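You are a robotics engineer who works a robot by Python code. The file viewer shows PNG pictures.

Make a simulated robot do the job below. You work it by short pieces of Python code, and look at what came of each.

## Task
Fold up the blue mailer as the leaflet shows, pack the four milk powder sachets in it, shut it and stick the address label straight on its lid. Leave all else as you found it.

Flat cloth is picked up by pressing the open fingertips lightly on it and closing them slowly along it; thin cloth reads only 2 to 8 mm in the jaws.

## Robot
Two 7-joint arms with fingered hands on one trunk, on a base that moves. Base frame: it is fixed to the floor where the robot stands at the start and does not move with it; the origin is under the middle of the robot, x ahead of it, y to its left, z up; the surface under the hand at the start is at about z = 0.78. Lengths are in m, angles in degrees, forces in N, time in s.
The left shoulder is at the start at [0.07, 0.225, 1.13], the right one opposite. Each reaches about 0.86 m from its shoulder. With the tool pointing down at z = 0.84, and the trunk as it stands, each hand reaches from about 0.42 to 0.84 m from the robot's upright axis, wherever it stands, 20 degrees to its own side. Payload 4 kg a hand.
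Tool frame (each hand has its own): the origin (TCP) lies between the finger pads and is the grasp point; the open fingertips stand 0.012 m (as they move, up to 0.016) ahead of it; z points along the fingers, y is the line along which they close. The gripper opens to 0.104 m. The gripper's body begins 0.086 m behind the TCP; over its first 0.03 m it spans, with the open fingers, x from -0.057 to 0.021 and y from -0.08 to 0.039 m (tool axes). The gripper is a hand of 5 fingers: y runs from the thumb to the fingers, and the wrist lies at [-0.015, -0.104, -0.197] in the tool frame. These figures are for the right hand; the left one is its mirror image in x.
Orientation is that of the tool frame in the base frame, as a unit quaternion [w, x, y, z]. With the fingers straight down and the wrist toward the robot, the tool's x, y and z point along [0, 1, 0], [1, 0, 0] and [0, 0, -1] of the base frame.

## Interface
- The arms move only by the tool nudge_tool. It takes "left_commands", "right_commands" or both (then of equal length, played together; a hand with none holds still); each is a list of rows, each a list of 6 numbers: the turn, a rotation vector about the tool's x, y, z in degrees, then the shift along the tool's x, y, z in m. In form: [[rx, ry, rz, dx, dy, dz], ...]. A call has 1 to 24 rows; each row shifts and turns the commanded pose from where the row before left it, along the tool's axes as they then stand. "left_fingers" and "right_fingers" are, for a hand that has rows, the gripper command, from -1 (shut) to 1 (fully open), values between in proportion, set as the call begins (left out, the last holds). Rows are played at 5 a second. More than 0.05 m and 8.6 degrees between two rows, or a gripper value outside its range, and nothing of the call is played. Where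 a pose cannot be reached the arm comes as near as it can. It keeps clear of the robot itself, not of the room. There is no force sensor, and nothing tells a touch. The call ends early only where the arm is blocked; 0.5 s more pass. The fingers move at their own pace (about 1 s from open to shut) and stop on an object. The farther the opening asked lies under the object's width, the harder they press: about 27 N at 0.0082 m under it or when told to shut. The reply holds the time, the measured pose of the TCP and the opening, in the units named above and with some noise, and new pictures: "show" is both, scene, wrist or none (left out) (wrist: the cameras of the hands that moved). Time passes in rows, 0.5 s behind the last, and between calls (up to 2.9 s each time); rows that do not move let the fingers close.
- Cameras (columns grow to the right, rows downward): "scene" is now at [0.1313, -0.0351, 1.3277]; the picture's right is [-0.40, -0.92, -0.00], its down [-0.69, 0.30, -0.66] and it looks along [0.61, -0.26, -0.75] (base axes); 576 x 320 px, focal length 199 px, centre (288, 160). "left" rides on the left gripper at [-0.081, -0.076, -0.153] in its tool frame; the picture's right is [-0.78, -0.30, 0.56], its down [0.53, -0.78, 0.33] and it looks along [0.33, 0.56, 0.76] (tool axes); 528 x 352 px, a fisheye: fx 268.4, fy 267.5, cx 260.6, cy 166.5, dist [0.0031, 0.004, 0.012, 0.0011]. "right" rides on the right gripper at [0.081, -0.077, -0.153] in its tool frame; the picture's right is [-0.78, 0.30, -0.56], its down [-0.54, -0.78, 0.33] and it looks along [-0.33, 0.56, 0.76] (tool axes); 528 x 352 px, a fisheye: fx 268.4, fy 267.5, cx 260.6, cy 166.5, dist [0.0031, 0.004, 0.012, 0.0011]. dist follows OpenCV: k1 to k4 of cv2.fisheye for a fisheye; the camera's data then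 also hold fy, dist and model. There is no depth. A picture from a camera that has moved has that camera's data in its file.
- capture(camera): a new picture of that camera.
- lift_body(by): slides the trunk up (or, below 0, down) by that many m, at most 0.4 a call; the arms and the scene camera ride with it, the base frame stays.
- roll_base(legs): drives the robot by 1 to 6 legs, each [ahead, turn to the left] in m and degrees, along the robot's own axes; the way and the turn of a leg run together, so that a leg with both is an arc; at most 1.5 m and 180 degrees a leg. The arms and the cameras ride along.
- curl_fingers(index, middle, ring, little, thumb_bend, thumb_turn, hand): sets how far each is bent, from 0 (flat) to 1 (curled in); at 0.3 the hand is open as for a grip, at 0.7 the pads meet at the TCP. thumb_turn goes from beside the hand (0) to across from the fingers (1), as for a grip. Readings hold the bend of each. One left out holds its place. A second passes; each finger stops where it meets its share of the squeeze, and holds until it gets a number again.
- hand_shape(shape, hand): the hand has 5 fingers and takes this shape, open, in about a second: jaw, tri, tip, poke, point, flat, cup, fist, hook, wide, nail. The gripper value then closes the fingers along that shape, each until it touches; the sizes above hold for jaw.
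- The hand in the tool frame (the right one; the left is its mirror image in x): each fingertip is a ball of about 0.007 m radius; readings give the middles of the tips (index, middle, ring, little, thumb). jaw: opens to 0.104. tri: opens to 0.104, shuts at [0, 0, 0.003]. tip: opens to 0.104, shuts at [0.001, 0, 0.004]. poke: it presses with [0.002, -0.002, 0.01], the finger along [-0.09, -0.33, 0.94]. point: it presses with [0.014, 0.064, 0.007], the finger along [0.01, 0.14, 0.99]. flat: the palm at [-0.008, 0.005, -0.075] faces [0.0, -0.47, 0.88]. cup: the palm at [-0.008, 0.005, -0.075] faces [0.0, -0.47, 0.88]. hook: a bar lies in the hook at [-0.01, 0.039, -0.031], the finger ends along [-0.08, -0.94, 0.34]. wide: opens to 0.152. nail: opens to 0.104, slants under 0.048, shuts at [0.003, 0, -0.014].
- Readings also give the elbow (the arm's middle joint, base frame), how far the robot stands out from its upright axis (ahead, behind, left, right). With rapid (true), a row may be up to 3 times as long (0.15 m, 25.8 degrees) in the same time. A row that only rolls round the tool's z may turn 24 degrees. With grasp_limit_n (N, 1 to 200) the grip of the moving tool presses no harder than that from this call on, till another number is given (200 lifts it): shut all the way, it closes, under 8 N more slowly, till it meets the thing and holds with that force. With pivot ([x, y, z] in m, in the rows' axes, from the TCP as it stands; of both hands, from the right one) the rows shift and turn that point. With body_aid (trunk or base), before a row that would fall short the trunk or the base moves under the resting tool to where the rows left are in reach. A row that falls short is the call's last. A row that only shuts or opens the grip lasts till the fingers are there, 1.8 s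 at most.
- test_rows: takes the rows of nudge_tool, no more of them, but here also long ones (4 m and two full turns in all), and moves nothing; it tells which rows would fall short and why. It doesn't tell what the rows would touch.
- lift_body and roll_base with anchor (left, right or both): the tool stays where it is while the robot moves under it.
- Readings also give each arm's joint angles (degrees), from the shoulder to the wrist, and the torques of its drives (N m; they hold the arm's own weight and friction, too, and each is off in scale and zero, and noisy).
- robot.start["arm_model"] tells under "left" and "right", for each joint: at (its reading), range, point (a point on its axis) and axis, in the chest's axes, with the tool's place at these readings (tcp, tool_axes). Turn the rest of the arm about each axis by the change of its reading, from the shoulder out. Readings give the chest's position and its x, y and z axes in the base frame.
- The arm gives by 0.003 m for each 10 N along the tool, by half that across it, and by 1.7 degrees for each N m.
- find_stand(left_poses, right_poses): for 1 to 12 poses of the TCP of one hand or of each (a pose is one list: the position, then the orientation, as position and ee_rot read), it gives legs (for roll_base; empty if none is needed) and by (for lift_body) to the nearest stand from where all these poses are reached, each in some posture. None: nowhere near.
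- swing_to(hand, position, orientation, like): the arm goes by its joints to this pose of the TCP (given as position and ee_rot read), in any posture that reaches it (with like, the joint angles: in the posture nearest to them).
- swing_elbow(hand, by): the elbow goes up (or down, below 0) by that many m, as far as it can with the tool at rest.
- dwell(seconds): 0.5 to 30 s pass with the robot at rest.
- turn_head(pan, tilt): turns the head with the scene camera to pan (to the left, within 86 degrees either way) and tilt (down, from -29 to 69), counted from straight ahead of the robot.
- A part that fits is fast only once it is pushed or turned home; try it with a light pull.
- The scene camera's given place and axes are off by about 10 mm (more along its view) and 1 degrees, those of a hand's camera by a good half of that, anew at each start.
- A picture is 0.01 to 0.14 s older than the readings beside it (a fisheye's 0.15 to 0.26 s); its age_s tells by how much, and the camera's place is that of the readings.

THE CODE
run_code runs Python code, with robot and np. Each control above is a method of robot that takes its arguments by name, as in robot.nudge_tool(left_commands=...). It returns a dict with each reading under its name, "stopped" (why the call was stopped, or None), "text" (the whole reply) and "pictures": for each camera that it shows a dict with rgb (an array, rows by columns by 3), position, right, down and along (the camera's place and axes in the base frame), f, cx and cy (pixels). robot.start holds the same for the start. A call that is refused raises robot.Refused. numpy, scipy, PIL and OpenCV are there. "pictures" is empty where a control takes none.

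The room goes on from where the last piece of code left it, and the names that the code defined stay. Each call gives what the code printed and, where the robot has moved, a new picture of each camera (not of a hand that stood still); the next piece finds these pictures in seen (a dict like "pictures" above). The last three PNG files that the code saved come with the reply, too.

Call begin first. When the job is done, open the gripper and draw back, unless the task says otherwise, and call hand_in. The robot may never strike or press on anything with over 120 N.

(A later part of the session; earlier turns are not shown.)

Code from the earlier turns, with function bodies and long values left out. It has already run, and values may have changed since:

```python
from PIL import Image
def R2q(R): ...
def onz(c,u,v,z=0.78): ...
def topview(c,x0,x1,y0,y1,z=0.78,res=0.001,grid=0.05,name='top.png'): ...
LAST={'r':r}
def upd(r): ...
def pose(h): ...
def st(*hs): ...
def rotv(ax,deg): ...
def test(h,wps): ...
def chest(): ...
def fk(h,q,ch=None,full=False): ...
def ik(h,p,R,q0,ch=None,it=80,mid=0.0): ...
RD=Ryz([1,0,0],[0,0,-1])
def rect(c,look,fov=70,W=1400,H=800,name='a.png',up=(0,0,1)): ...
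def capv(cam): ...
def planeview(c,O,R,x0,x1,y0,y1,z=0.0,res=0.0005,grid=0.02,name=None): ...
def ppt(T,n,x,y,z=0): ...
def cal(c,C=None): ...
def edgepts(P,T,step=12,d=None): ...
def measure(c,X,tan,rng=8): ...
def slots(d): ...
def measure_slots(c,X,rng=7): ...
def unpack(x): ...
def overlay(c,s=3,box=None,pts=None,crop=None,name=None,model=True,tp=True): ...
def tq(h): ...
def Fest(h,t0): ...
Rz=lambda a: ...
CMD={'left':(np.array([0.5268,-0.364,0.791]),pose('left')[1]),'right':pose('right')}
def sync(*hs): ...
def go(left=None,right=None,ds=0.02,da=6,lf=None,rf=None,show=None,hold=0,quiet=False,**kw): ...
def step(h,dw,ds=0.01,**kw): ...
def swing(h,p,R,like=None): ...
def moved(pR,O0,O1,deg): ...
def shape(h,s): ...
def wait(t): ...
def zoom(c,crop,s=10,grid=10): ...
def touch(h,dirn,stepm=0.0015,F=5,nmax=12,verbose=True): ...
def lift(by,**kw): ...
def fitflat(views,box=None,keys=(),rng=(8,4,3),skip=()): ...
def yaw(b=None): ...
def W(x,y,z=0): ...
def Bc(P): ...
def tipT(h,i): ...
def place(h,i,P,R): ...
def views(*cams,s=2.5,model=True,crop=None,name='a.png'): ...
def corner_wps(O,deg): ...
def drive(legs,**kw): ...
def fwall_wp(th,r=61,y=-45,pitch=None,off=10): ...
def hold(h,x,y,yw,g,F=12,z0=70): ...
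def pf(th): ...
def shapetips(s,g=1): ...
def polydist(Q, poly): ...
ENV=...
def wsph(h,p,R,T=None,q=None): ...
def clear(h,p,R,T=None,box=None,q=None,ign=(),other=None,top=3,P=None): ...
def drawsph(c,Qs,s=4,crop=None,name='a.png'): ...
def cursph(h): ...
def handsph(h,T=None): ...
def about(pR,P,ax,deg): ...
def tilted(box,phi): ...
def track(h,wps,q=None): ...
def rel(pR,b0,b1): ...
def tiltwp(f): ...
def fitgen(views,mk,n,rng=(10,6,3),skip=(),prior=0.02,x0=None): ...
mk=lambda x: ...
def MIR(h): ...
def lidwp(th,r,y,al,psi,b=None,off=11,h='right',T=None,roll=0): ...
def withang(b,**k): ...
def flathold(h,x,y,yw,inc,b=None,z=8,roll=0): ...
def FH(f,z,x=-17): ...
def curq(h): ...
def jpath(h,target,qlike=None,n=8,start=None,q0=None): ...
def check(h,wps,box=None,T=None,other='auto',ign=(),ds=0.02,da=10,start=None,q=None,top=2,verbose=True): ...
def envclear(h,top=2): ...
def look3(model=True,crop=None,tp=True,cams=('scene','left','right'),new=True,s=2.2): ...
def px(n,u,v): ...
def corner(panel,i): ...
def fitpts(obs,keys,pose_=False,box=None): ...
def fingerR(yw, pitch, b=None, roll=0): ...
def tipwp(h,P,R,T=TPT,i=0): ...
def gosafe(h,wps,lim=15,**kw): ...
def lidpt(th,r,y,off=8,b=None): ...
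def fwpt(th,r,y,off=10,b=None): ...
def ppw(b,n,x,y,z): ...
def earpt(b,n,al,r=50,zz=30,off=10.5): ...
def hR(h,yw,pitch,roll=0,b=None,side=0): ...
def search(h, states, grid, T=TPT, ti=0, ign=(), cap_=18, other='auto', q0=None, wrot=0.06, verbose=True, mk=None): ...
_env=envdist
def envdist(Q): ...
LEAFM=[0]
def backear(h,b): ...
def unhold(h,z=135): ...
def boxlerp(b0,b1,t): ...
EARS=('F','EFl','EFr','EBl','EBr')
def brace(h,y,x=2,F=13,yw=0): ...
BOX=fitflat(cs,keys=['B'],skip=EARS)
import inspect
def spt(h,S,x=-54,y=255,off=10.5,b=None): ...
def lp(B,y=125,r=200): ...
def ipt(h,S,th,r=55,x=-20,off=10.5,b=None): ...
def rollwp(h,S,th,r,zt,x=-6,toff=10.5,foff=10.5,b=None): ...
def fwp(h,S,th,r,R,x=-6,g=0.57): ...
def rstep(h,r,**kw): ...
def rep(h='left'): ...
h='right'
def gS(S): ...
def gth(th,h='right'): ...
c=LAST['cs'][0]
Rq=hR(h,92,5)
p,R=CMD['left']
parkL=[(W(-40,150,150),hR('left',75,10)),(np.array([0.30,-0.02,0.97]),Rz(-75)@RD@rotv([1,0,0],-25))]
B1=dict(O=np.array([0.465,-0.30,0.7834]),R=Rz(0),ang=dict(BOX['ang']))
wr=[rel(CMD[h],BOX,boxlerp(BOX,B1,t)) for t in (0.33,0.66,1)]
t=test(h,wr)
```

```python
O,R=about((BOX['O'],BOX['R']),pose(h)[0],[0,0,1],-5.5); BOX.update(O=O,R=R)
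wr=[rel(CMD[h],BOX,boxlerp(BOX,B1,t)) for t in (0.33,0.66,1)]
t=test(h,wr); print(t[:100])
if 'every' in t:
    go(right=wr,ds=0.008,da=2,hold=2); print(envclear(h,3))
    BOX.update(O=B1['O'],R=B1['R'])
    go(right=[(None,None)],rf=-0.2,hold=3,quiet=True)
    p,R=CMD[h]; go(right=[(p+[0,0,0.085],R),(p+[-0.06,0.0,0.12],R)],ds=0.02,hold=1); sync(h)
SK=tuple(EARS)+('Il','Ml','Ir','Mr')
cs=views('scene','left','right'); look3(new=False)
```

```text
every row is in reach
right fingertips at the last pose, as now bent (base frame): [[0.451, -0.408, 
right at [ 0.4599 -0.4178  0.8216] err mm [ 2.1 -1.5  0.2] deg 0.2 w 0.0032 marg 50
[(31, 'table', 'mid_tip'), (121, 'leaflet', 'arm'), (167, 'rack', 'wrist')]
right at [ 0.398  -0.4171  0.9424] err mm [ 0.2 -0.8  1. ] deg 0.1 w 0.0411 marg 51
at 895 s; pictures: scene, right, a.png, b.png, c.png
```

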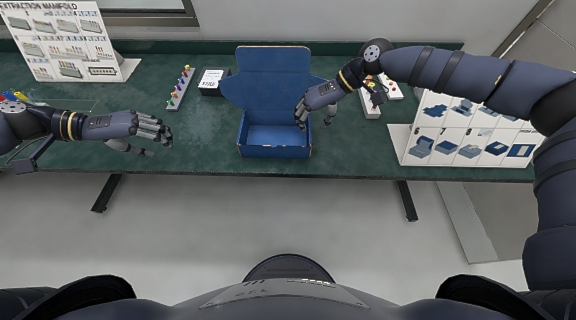

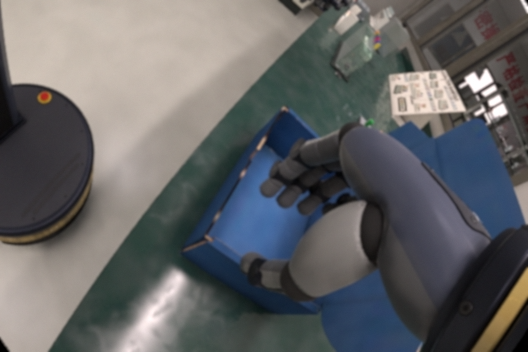

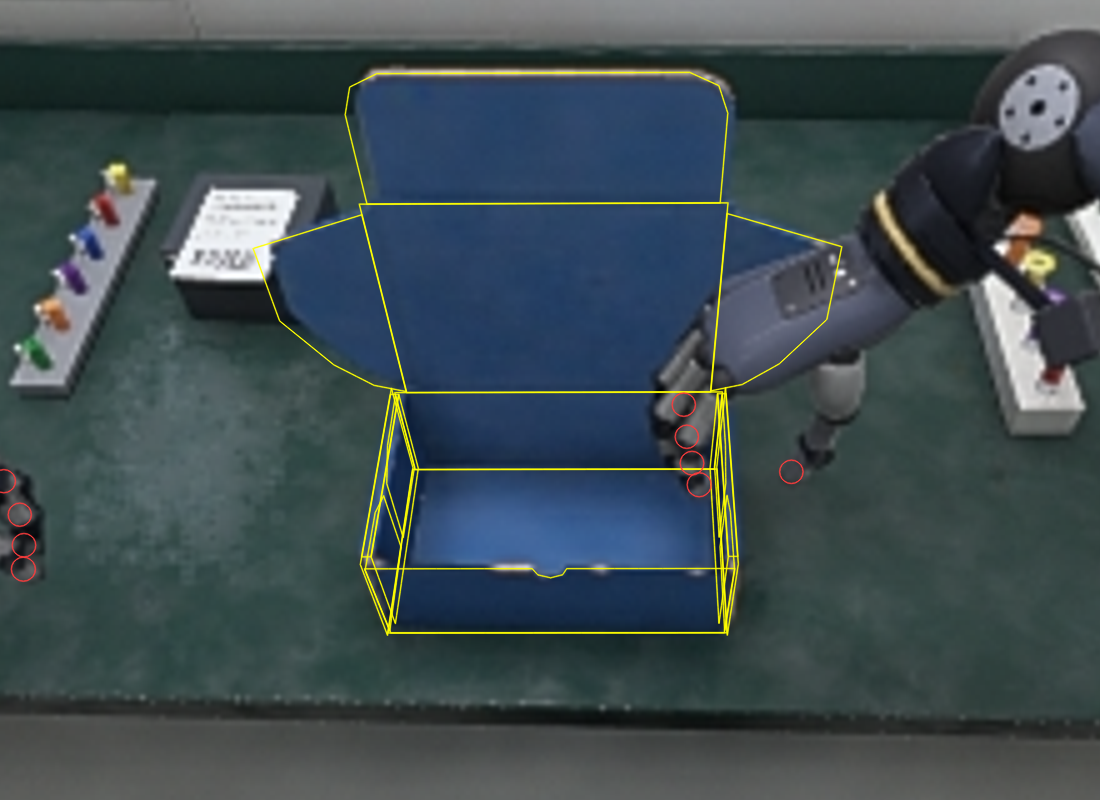

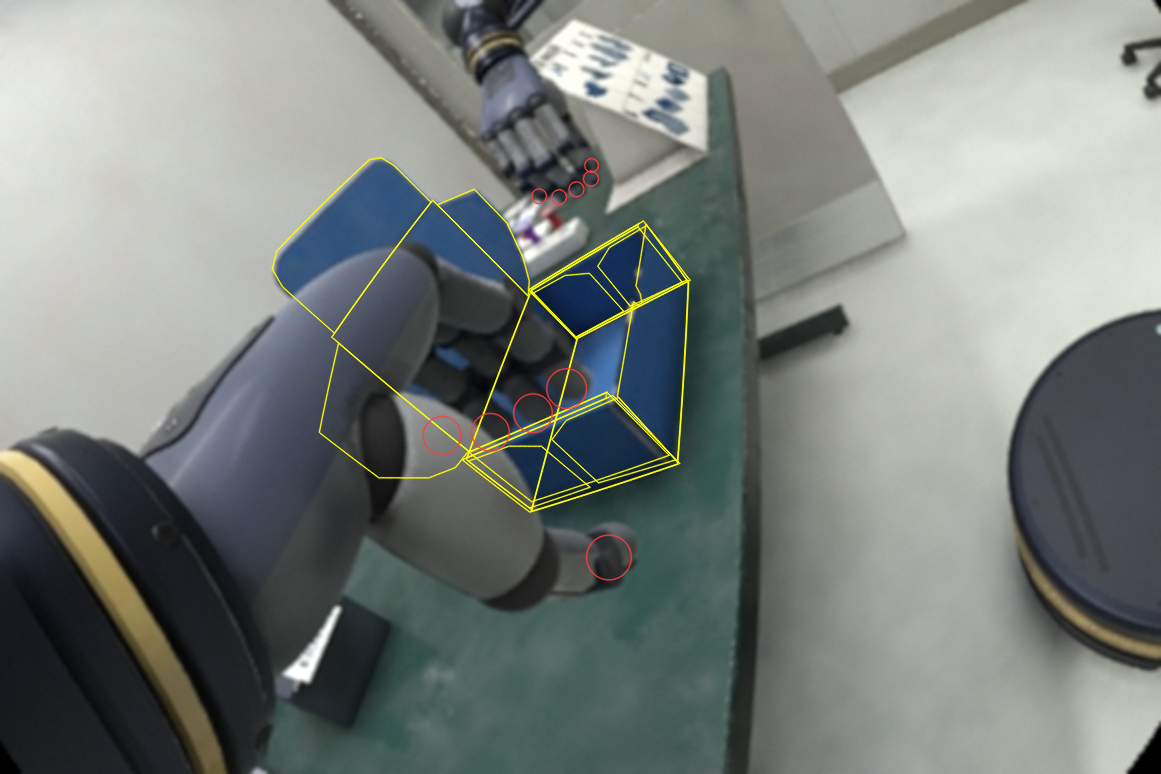

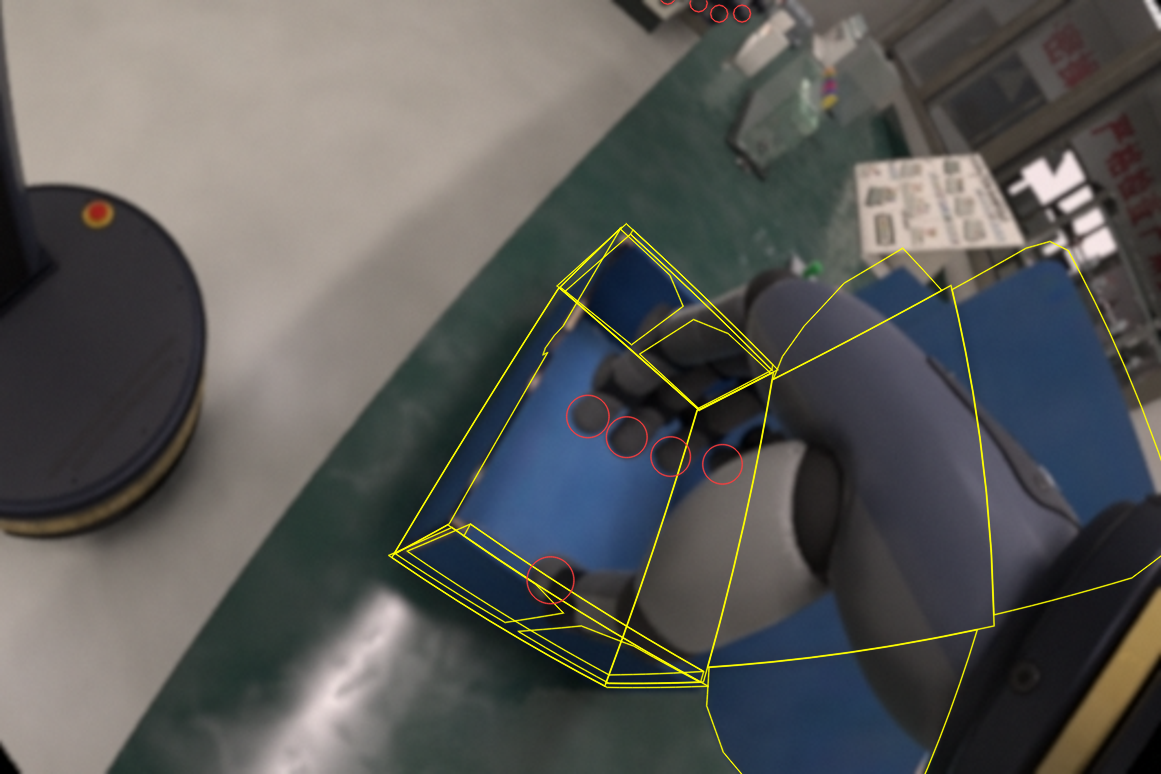

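```python
c=cal(cs[0])
for u,v,z in [(413,221,0.03),(405,190,0.03),(97,212,0.03),(478,263,0.0),(445,185,0.0)]: print((u,v),onz(c,u,v,z).round(3))
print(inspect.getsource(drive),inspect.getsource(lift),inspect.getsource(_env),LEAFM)
b=fitflat(cs,keys=['B'],skip=SK); 
p,R=CMD[h]; go(right=[(p+[-0.06,-0.03,0.03],R@rotv([1,0,0],-15))],ds=0.03)
lift(0.2); st()
r=upd(robot.turn_head(pan=-35,tilt=38)); c=r['pictures']['scene']
Image.fromarray(c['rgb']).resize((1440,800),Image.BICUBIC).save('z.png')
```

```text
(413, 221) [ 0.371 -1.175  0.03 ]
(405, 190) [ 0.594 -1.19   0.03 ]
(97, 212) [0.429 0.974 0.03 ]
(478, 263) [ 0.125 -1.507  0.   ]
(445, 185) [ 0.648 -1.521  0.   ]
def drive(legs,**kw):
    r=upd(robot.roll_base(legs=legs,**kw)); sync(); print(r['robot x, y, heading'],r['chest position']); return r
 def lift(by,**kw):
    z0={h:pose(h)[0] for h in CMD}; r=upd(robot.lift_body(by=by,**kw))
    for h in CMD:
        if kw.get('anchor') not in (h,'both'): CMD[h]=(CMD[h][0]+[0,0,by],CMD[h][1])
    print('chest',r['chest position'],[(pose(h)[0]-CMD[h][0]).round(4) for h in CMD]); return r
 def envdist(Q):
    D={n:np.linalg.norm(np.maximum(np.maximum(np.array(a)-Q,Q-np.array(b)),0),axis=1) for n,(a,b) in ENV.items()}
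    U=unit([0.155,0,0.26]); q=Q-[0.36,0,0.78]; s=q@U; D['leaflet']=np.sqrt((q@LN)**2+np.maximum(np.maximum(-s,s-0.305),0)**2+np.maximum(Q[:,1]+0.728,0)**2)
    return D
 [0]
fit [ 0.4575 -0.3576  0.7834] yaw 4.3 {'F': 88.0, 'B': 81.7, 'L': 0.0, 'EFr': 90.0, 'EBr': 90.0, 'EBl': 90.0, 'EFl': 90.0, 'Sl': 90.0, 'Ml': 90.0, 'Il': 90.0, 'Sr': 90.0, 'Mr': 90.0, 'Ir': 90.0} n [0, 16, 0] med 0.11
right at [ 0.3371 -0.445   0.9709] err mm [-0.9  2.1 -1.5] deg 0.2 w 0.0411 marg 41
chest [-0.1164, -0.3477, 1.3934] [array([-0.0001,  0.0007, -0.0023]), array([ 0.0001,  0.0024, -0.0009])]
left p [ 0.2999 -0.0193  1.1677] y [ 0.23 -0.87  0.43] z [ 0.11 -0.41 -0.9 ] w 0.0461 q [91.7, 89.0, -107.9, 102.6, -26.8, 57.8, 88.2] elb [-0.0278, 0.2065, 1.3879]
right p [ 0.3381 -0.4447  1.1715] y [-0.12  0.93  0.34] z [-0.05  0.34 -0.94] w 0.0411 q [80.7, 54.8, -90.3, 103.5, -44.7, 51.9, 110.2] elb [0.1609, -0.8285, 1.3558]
at 901 s; pictures: scene, right, left, z.png
```

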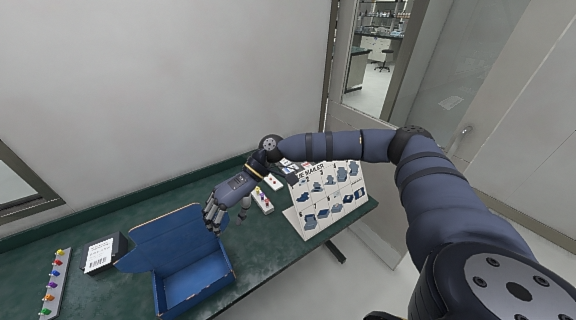

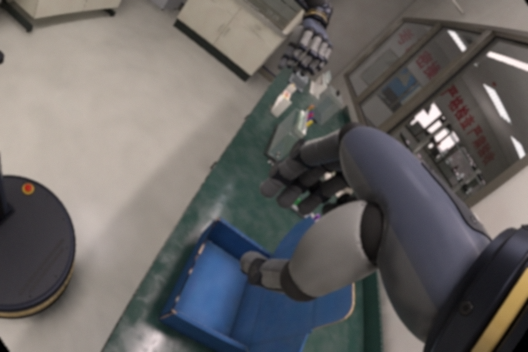

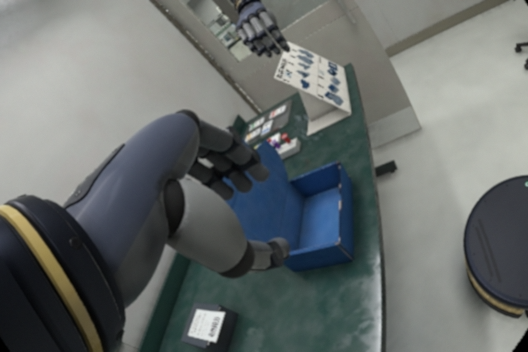

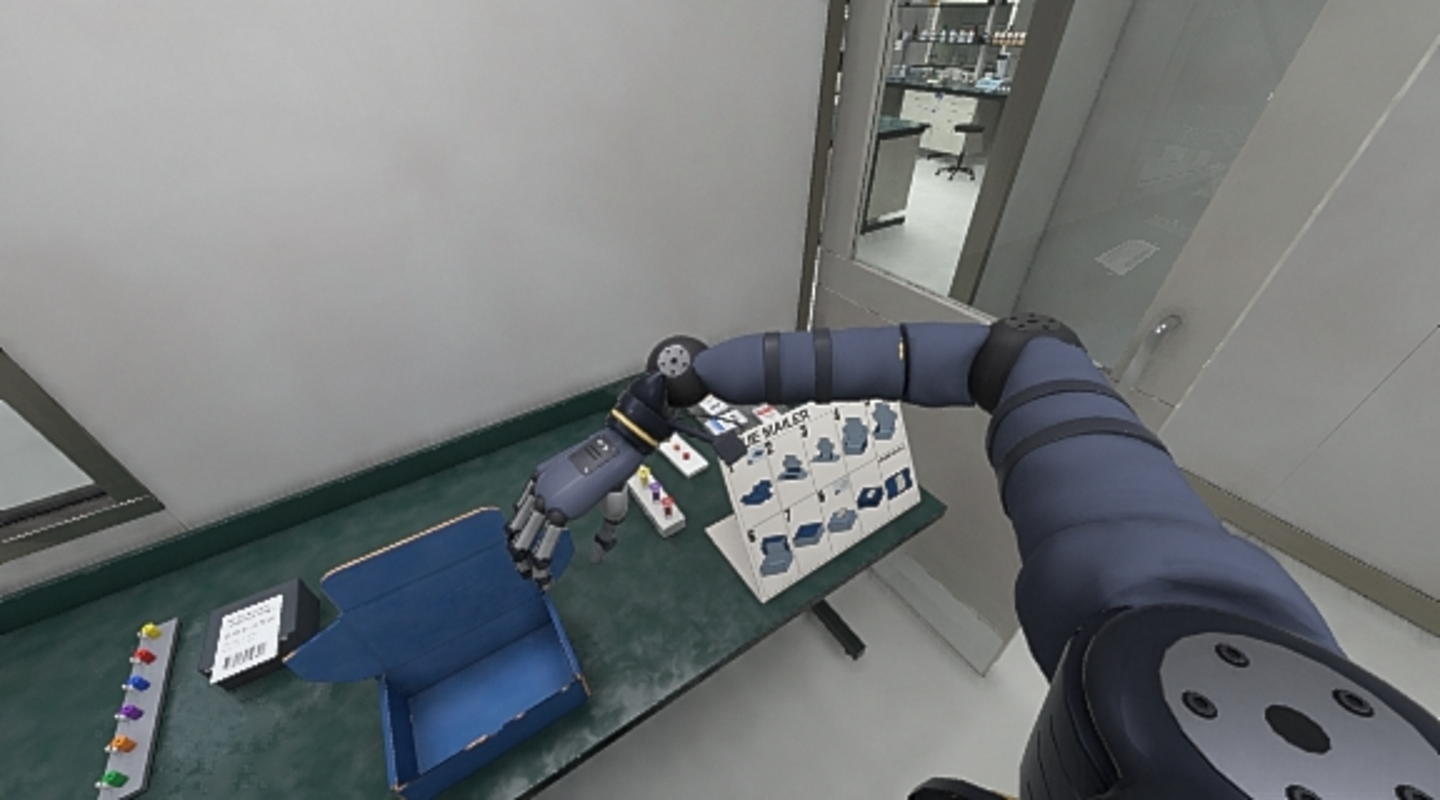

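```python
def swingto(h,p,R,like,T=None,do=True):
    q0=curq(h); qt,e=ik(h,np.array(p,float),R,like,mid=0.15); worst=999; oh='left' if h=='right' else 'right'; o=cursph(oh); dev=0
    for t in np.linspace(0,1,9):
        q=q0+(qt-q0)*t; pp,RR=fk(h,q); c=clear(h,pp,RR,T,BOX,q,(),o,top=1); worst=min(worst,c[0][0]); dev=max(dev,np.linalg.norm(pp-(pose(h)[0]+(np.array(p)-pose(h)[0])*t)))
    print('target',qt.round(0),'err %.4f'%e,'clear',worst,'dev %.2f'%dev)
    if do and e<1e-3 and worst>60:
        try: swing(h,p,R,like=qt); return True
        except robot.Refused as ex: print(ex)
    return False
swingto('right',[0.33,-0.56,1.2],Rz(45)@RD@rotv([1,0,0],-10),[60,50,-80,100,60,-50,20],T=shapetips('jaw',-0.2))
for P in ([0.894,-0.969,0.80],[0.754,-1.061,0.80]):
  for R in (RD,Rz(-20)@RD@rotv([1,0,0],-15)):
    print(robot.find_stand(right_poses=[list(P)+R2q(R)])['text'][:300])
```

```text
target [ 63.  80. -65. 131.  80. -45.   7.] err 0.0000 clear 193.1 dev 0.17
right p [ 0.3303 -0.561   1.1983] y [0.7  0.7  0.17] z [ 0.12  0.12 -0.99] w 0.0411 q [58.7, 79.3, -60.3, 130.5, 79.8, -46.1, 7.2] elb [0.031, -0.895, 1.3632]
legs: [[0.0, -18.4], [0.4743, 0.0], [0.0, 18.4]]
by: -0.2
legs: [[0.0, -31.0], [0.4373, 0.0], [0.0, 31.0]]
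by: -0.2
legs: [[0.0, -45.0], [0.4243, 0.0], [0.0, 45.0]]
by: -0.2
legs: [[0.0, -45.0], [0.3182, 0.0], [0.0, 45.0]]
by: -0.3
at 904 s; pictures: scene, right
```

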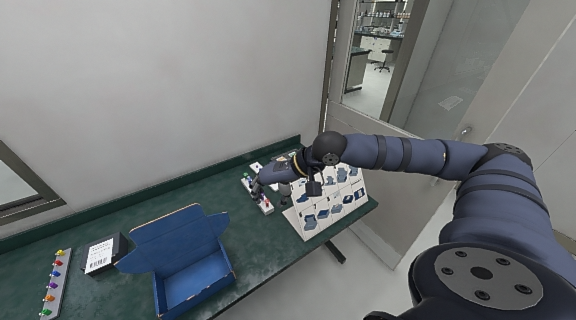

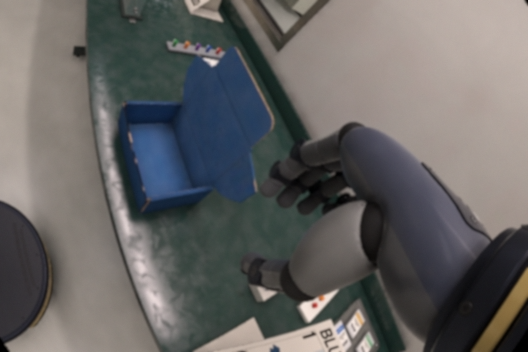

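```python
wl=[(np.array([0.20,0.13,1.22]),Rz(-45)@RD@rotv([1,0,0],-50))]
print(test('left',wl)[:200]); check('left',wl,T=shapetips('jaw',-0.1))
go(left=wl,ds=0.03); st('left')
def driveto(x,y,hd,back=False,**kw):
    X,Y,H=LAST['r']['robot x, y, heading']; a=np.degrees(np.arctan2(y-Y,x-X)); d=np.hypot(x-X,y-Y)
    if back: a+=180; d=-d
    wr=lambda v:(v+180)%360-180
    legs=[[0,float(wr(a-H))],[float(d),0],[0,float(wr(hd-a))]]; print(legs); return drive(legs,**kw)
r=driveto(0.10,-0.66,0); print(r['stopped'])
r=upd(robot.turn_head(pan=-25,tilt=45)); c=r['pictures']['scene']
Image.fromarray(c['rgb']).resize((1440,800),Image.BICUBIC).save('z.png'); st()
```

```text
every row is in reach
left fingertips at the last pose, as now bent (base frame): [[0.211, 0.108, 1.241], [0.223, 0.121, 1.242], [0.233, 0.134, 1.245], [0.238, 0.15, 1.254], [0.187, 0.141, 1.195]]
0 [(295.1, 'T', 'rng_tip'), (307.3, 'Dl', 'rng_tip')] marg 32  [ 48. 115. -94.  98.  28.  73.  45.]
left at [0.1996 0.1302 1.2173] err mm [-0.4  0.2 -2.7] deg 0.2 w 0.0461 marg 24
left p [0.1996 0.1302 1.2173] y [ 0.46 -0.45  0.77] z [ 0.54 -0.54 -0.64] w 0.0461 q [100.2, 122.9, -116.3, 98.7, -4.7, 67.1, 73.3] elb [-0.2109, 0.1645, 1.3569]
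[[0, -56.14575565744545], [0.38055818214827547, 0], [0, 55.545755657445454]]
[0.099, -0.6595, 0.5] [0.0992, -0.6637, 1.3937]
None
left p [ 0.4166 -0.1877  1.2157] y [ 0.45 -0.45  0.77] z [ 0.54 -0.54 -0.64] w 0.0461 q [100.1, 122.9, -116.5, 98.5, -4.3, 67.4, 73.0] elb [0.0067, -0.1511, 1.3553]
right p [ 0.5447 -0.8773  1.1994] y [0.7  0.69 0.17] z [ 0.12  0.12 -0.99] w 0.0411 q [61.5, 79.6, -62.8, 130.5, 80.3, -45.9, 7.2] elb [0.2445, -1.2118, 1.3633]
at 915 s; pictures: scene, right, left, z.png
```

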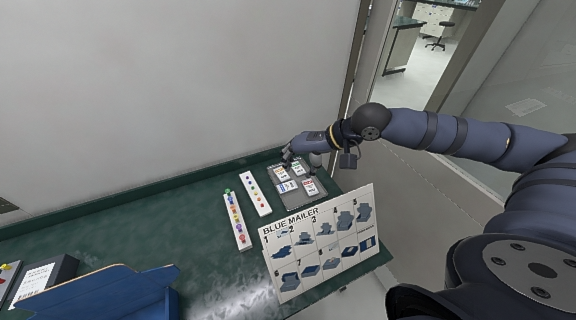

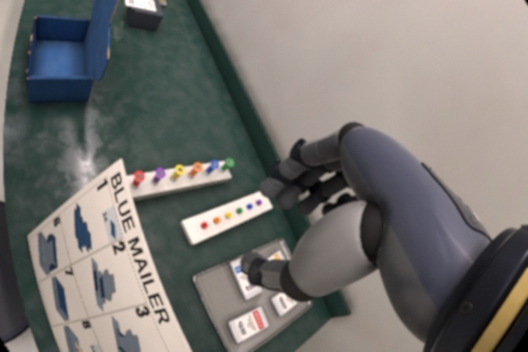

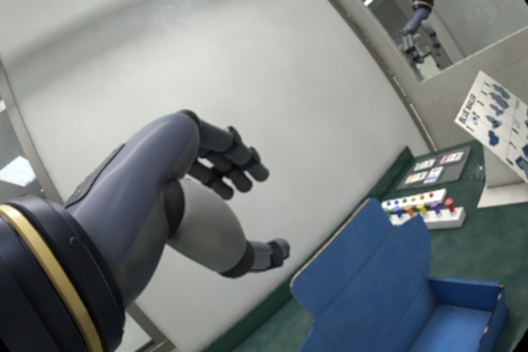

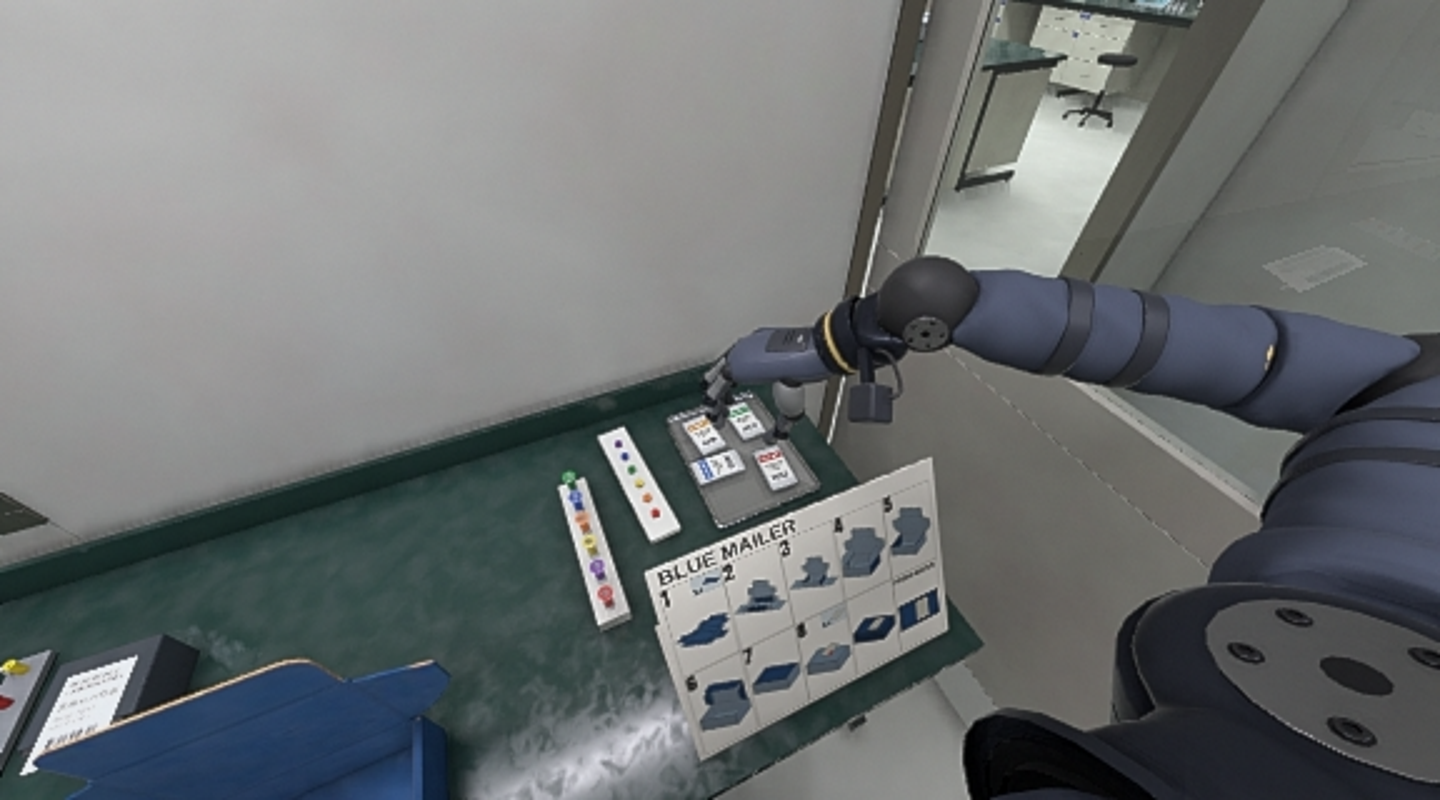

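```python
h='right'; Tj=shapetips('jaw',-0.2)
w=[(np.array([0.68,-0.98,1.12]),Rz(25)@RD),(np.array([0.78,-1.03,0.97]),Rz(10)@RD)]
c=check(h,w,T=Tj,top=3); t=test(h,w); print(t[:200])
if 'every' in t and c>40:
    gosafe(h,w,ds=0.03,lim=30); wait(0.5)
cR1=capv('right'); cS1=capv('scene')
Image.fromarray(cR1['rgb']).resize((1320,880),Image.BICUBIC).save('z.png')
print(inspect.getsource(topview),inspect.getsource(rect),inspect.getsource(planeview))
```

```text
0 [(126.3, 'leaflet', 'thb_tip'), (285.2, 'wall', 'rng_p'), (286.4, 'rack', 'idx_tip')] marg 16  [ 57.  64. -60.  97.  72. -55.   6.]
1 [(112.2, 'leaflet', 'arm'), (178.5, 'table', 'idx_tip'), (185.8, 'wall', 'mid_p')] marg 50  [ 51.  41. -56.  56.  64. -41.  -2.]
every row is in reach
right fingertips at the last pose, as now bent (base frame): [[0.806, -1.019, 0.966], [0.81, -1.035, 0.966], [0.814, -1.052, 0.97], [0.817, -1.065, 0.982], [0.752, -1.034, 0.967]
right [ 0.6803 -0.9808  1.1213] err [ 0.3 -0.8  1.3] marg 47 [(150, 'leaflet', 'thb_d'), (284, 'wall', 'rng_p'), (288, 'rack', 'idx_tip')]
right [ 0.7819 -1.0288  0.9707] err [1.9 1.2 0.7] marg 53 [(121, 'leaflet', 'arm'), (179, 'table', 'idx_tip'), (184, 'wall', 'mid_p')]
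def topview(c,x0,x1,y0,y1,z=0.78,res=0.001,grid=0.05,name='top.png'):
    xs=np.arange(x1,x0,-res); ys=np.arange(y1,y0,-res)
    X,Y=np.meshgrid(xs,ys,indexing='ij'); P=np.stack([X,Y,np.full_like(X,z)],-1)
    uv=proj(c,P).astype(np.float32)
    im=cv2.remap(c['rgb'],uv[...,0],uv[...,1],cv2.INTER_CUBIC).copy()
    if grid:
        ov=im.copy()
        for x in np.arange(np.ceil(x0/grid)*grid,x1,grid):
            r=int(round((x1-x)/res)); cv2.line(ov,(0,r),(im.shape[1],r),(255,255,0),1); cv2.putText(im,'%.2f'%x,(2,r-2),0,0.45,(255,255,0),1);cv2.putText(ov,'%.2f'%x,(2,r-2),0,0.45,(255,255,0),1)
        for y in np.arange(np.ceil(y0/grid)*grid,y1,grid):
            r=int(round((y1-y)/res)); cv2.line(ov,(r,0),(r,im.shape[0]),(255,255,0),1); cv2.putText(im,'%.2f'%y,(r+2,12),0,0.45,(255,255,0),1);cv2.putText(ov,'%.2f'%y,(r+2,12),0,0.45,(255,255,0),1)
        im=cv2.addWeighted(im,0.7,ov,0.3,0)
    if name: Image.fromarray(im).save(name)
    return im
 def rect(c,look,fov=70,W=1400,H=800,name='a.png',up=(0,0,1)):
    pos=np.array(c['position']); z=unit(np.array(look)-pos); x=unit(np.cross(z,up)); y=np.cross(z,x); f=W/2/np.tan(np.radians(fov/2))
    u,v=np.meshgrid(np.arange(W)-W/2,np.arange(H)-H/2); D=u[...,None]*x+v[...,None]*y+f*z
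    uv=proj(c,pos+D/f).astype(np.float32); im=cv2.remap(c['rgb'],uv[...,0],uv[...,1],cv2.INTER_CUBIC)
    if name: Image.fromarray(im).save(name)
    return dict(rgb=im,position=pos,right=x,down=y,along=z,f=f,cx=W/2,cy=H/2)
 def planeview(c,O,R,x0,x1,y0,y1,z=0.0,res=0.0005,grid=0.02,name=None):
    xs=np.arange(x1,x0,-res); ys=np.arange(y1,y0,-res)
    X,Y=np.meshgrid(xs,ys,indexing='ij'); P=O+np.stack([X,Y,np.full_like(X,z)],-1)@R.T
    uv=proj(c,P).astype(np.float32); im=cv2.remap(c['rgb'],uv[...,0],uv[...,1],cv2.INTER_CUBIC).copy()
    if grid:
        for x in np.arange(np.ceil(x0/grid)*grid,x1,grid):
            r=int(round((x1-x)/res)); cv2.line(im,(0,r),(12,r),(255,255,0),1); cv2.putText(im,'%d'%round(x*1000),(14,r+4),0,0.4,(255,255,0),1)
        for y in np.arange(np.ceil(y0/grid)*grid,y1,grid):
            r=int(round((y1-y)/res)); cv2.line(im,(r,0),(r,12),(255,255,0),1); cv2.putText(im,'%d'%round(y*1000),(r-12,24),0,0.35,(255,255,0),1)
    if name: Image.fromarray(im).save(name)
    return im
at 920 s; pictures: scene, right, z.png
```

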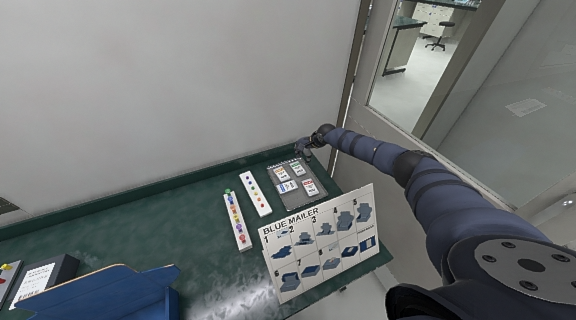

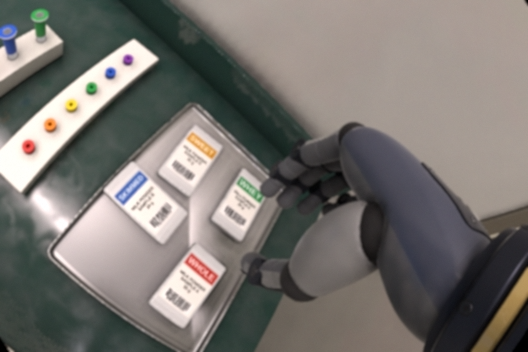

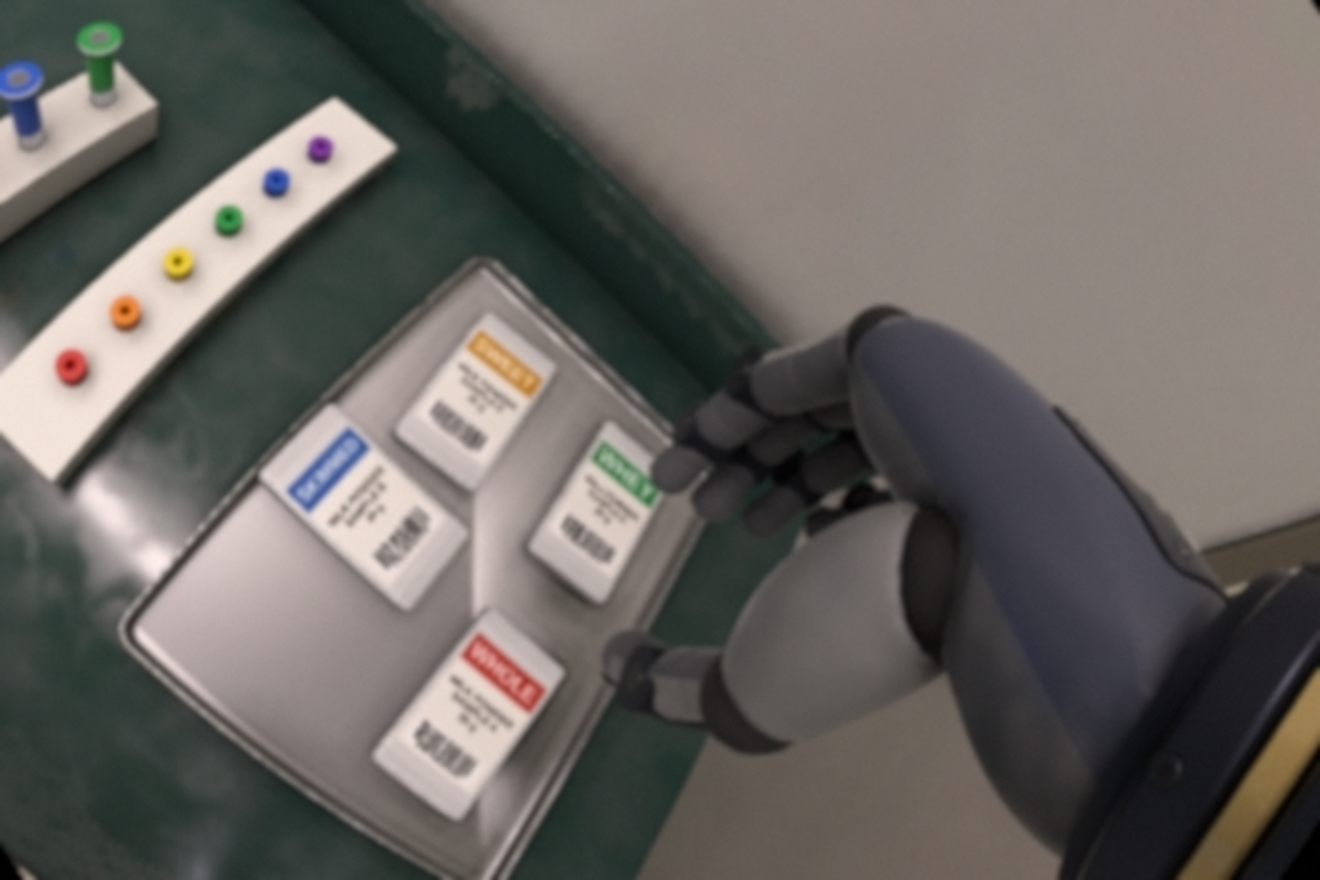

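```python
w=[(np.array([0.76,-1.12,0.89]),Rz(5)@RD)]
c=check(h,w,T=Tj,top=3); t=test(h,w); print(t[:200])
if 'every' in t and c>40:
    gosafe(h,w,ds=0.03,lim=30); wait(0.5)
cR2=capv('right')
a=topview(cal(cR1),0.66,0.98,-1.15,-0.87,z=0.795,res=0.0005,name=None,grid=0.02); b=topview(cal(cR2),0.66,0.98,-1.15,-0.87,z=0.795,res=0.0005,name=None,grid=0.02)
Image.fromarray(np.hstack([a,b])).save('y.png')
Image.fromarray(cR2['rgb']).resize((1320,880),Image.BICUBIC).save('z.png')
```

```text
0 [(56.5, 'leaflet', 'arm'), (98.5, 'table', 'idx_tip'), (188.7, 'wall', 'mid_p')] marg 26  [ 48.  35. -47.  28.  81. -33. -32.]
every row is in reach
right fingertips at the last pose, as now bent (base frame): [[0.784, -1.114, 0.886], [0.787, -1.13, 0.886], [0.789, -1.147, 0.89], [0.791, -1.161, 0.902], [0.729, -1.124, 0.887]
right [ 0.758  -1.1217  0.8901] err [-2.  -1.7  0.1] marg 27 [(60, 'leaflet', 'arm'), (99, 'table', 'idx_tip'), (208, 'wall', 'mid_p')]
at 922 s; pictures: scene, right, y.png, z.png
```

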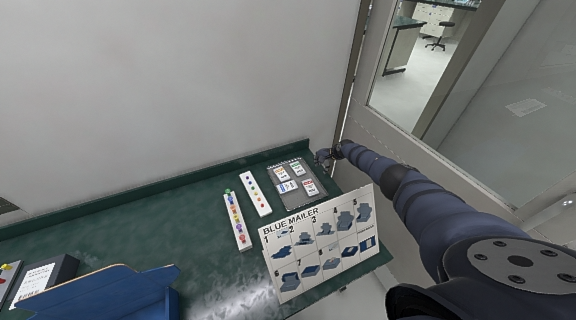

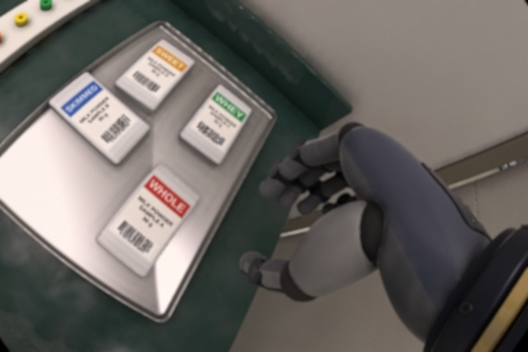

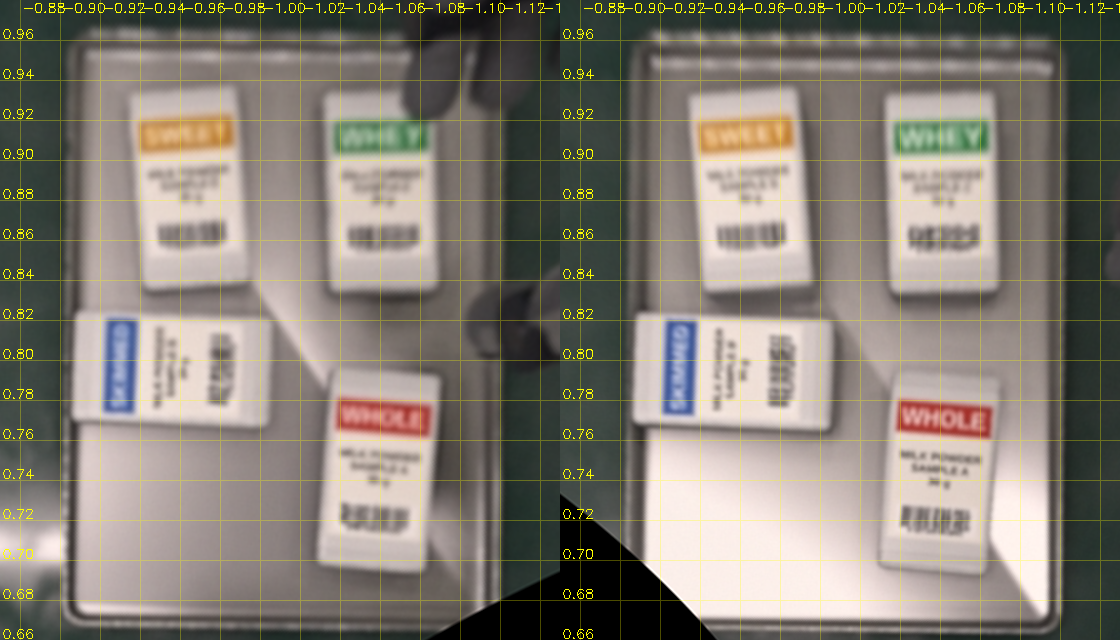

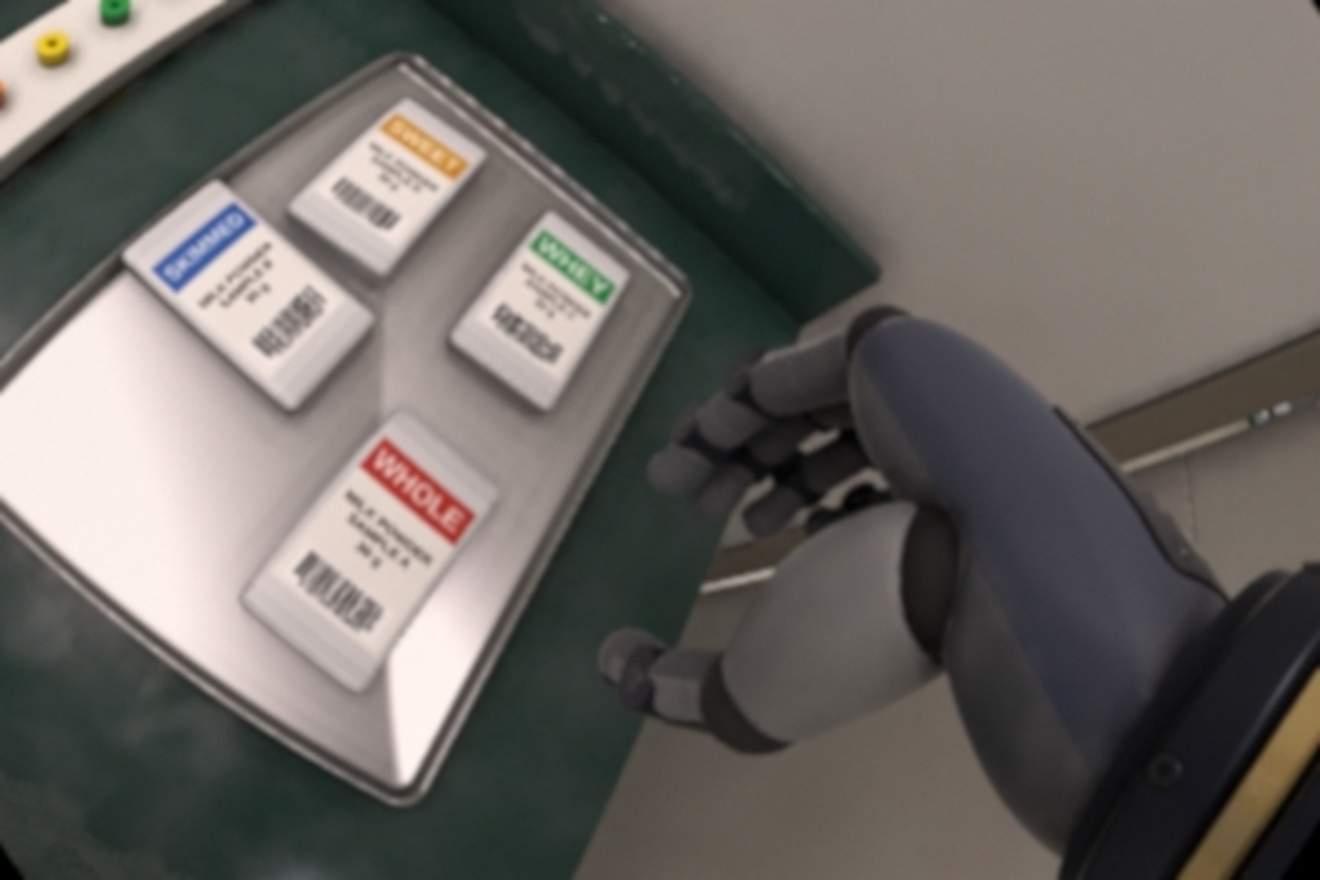

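```python
go(right=[(np.array([0.72,-1.05,1.0]),Rz(10)@RD),(np.array([0.66,-0.95,1.15]),Rz(35)@RD)],ds=0.03)
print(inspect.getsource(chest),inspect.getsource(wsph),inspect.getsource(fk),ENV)
SA={'sweet':(0.8855,-0.9653,5.0),'whey':(0.884,-1.061,1.6),'whole':(0.745,-1.0595,-4.2),'skim':(0.795,-0.956,-92)}
cL=capv('left'); Image.fromarray(cL['rgb']).resize((1056,704)).save('z.png')
```

```text
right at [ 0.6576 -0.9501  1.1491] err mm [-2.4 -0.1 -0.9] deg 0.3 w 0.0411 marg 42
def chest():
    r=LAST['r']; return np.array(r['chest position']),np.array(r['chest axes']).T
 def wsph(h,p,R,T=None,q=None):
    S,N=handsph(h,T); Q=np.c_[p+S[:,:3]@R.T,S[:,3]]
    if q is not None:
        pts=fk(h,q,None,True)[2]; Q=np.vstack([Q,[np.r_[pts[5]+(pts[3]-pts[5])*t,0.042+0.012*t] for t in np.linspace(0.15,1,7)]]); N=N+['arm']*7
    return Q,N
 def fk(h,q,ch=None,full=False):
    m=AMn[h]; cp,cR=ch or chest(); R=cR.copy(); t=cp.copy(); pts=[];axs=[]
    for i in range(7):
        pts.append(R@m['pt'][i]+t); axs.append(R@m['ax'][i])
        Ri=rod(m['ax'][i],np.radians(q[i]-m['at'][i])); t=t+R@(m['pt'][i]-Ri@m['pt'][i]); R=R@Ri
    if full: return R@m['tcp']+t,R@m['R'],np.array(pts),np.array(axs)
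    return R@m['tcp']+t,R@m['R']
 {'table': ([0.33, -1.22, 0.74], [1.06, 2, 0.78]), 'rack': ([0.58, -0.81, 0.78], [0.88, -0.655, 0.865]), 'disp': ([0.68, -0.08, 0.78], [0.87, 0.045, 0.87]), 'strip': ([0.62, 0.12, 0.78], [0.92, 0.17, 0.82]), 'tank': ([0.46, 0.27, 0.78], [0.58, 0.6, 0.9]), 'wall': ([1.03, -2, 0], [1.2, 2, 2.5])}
at 925 s; pictures: scene, right, z.png
```

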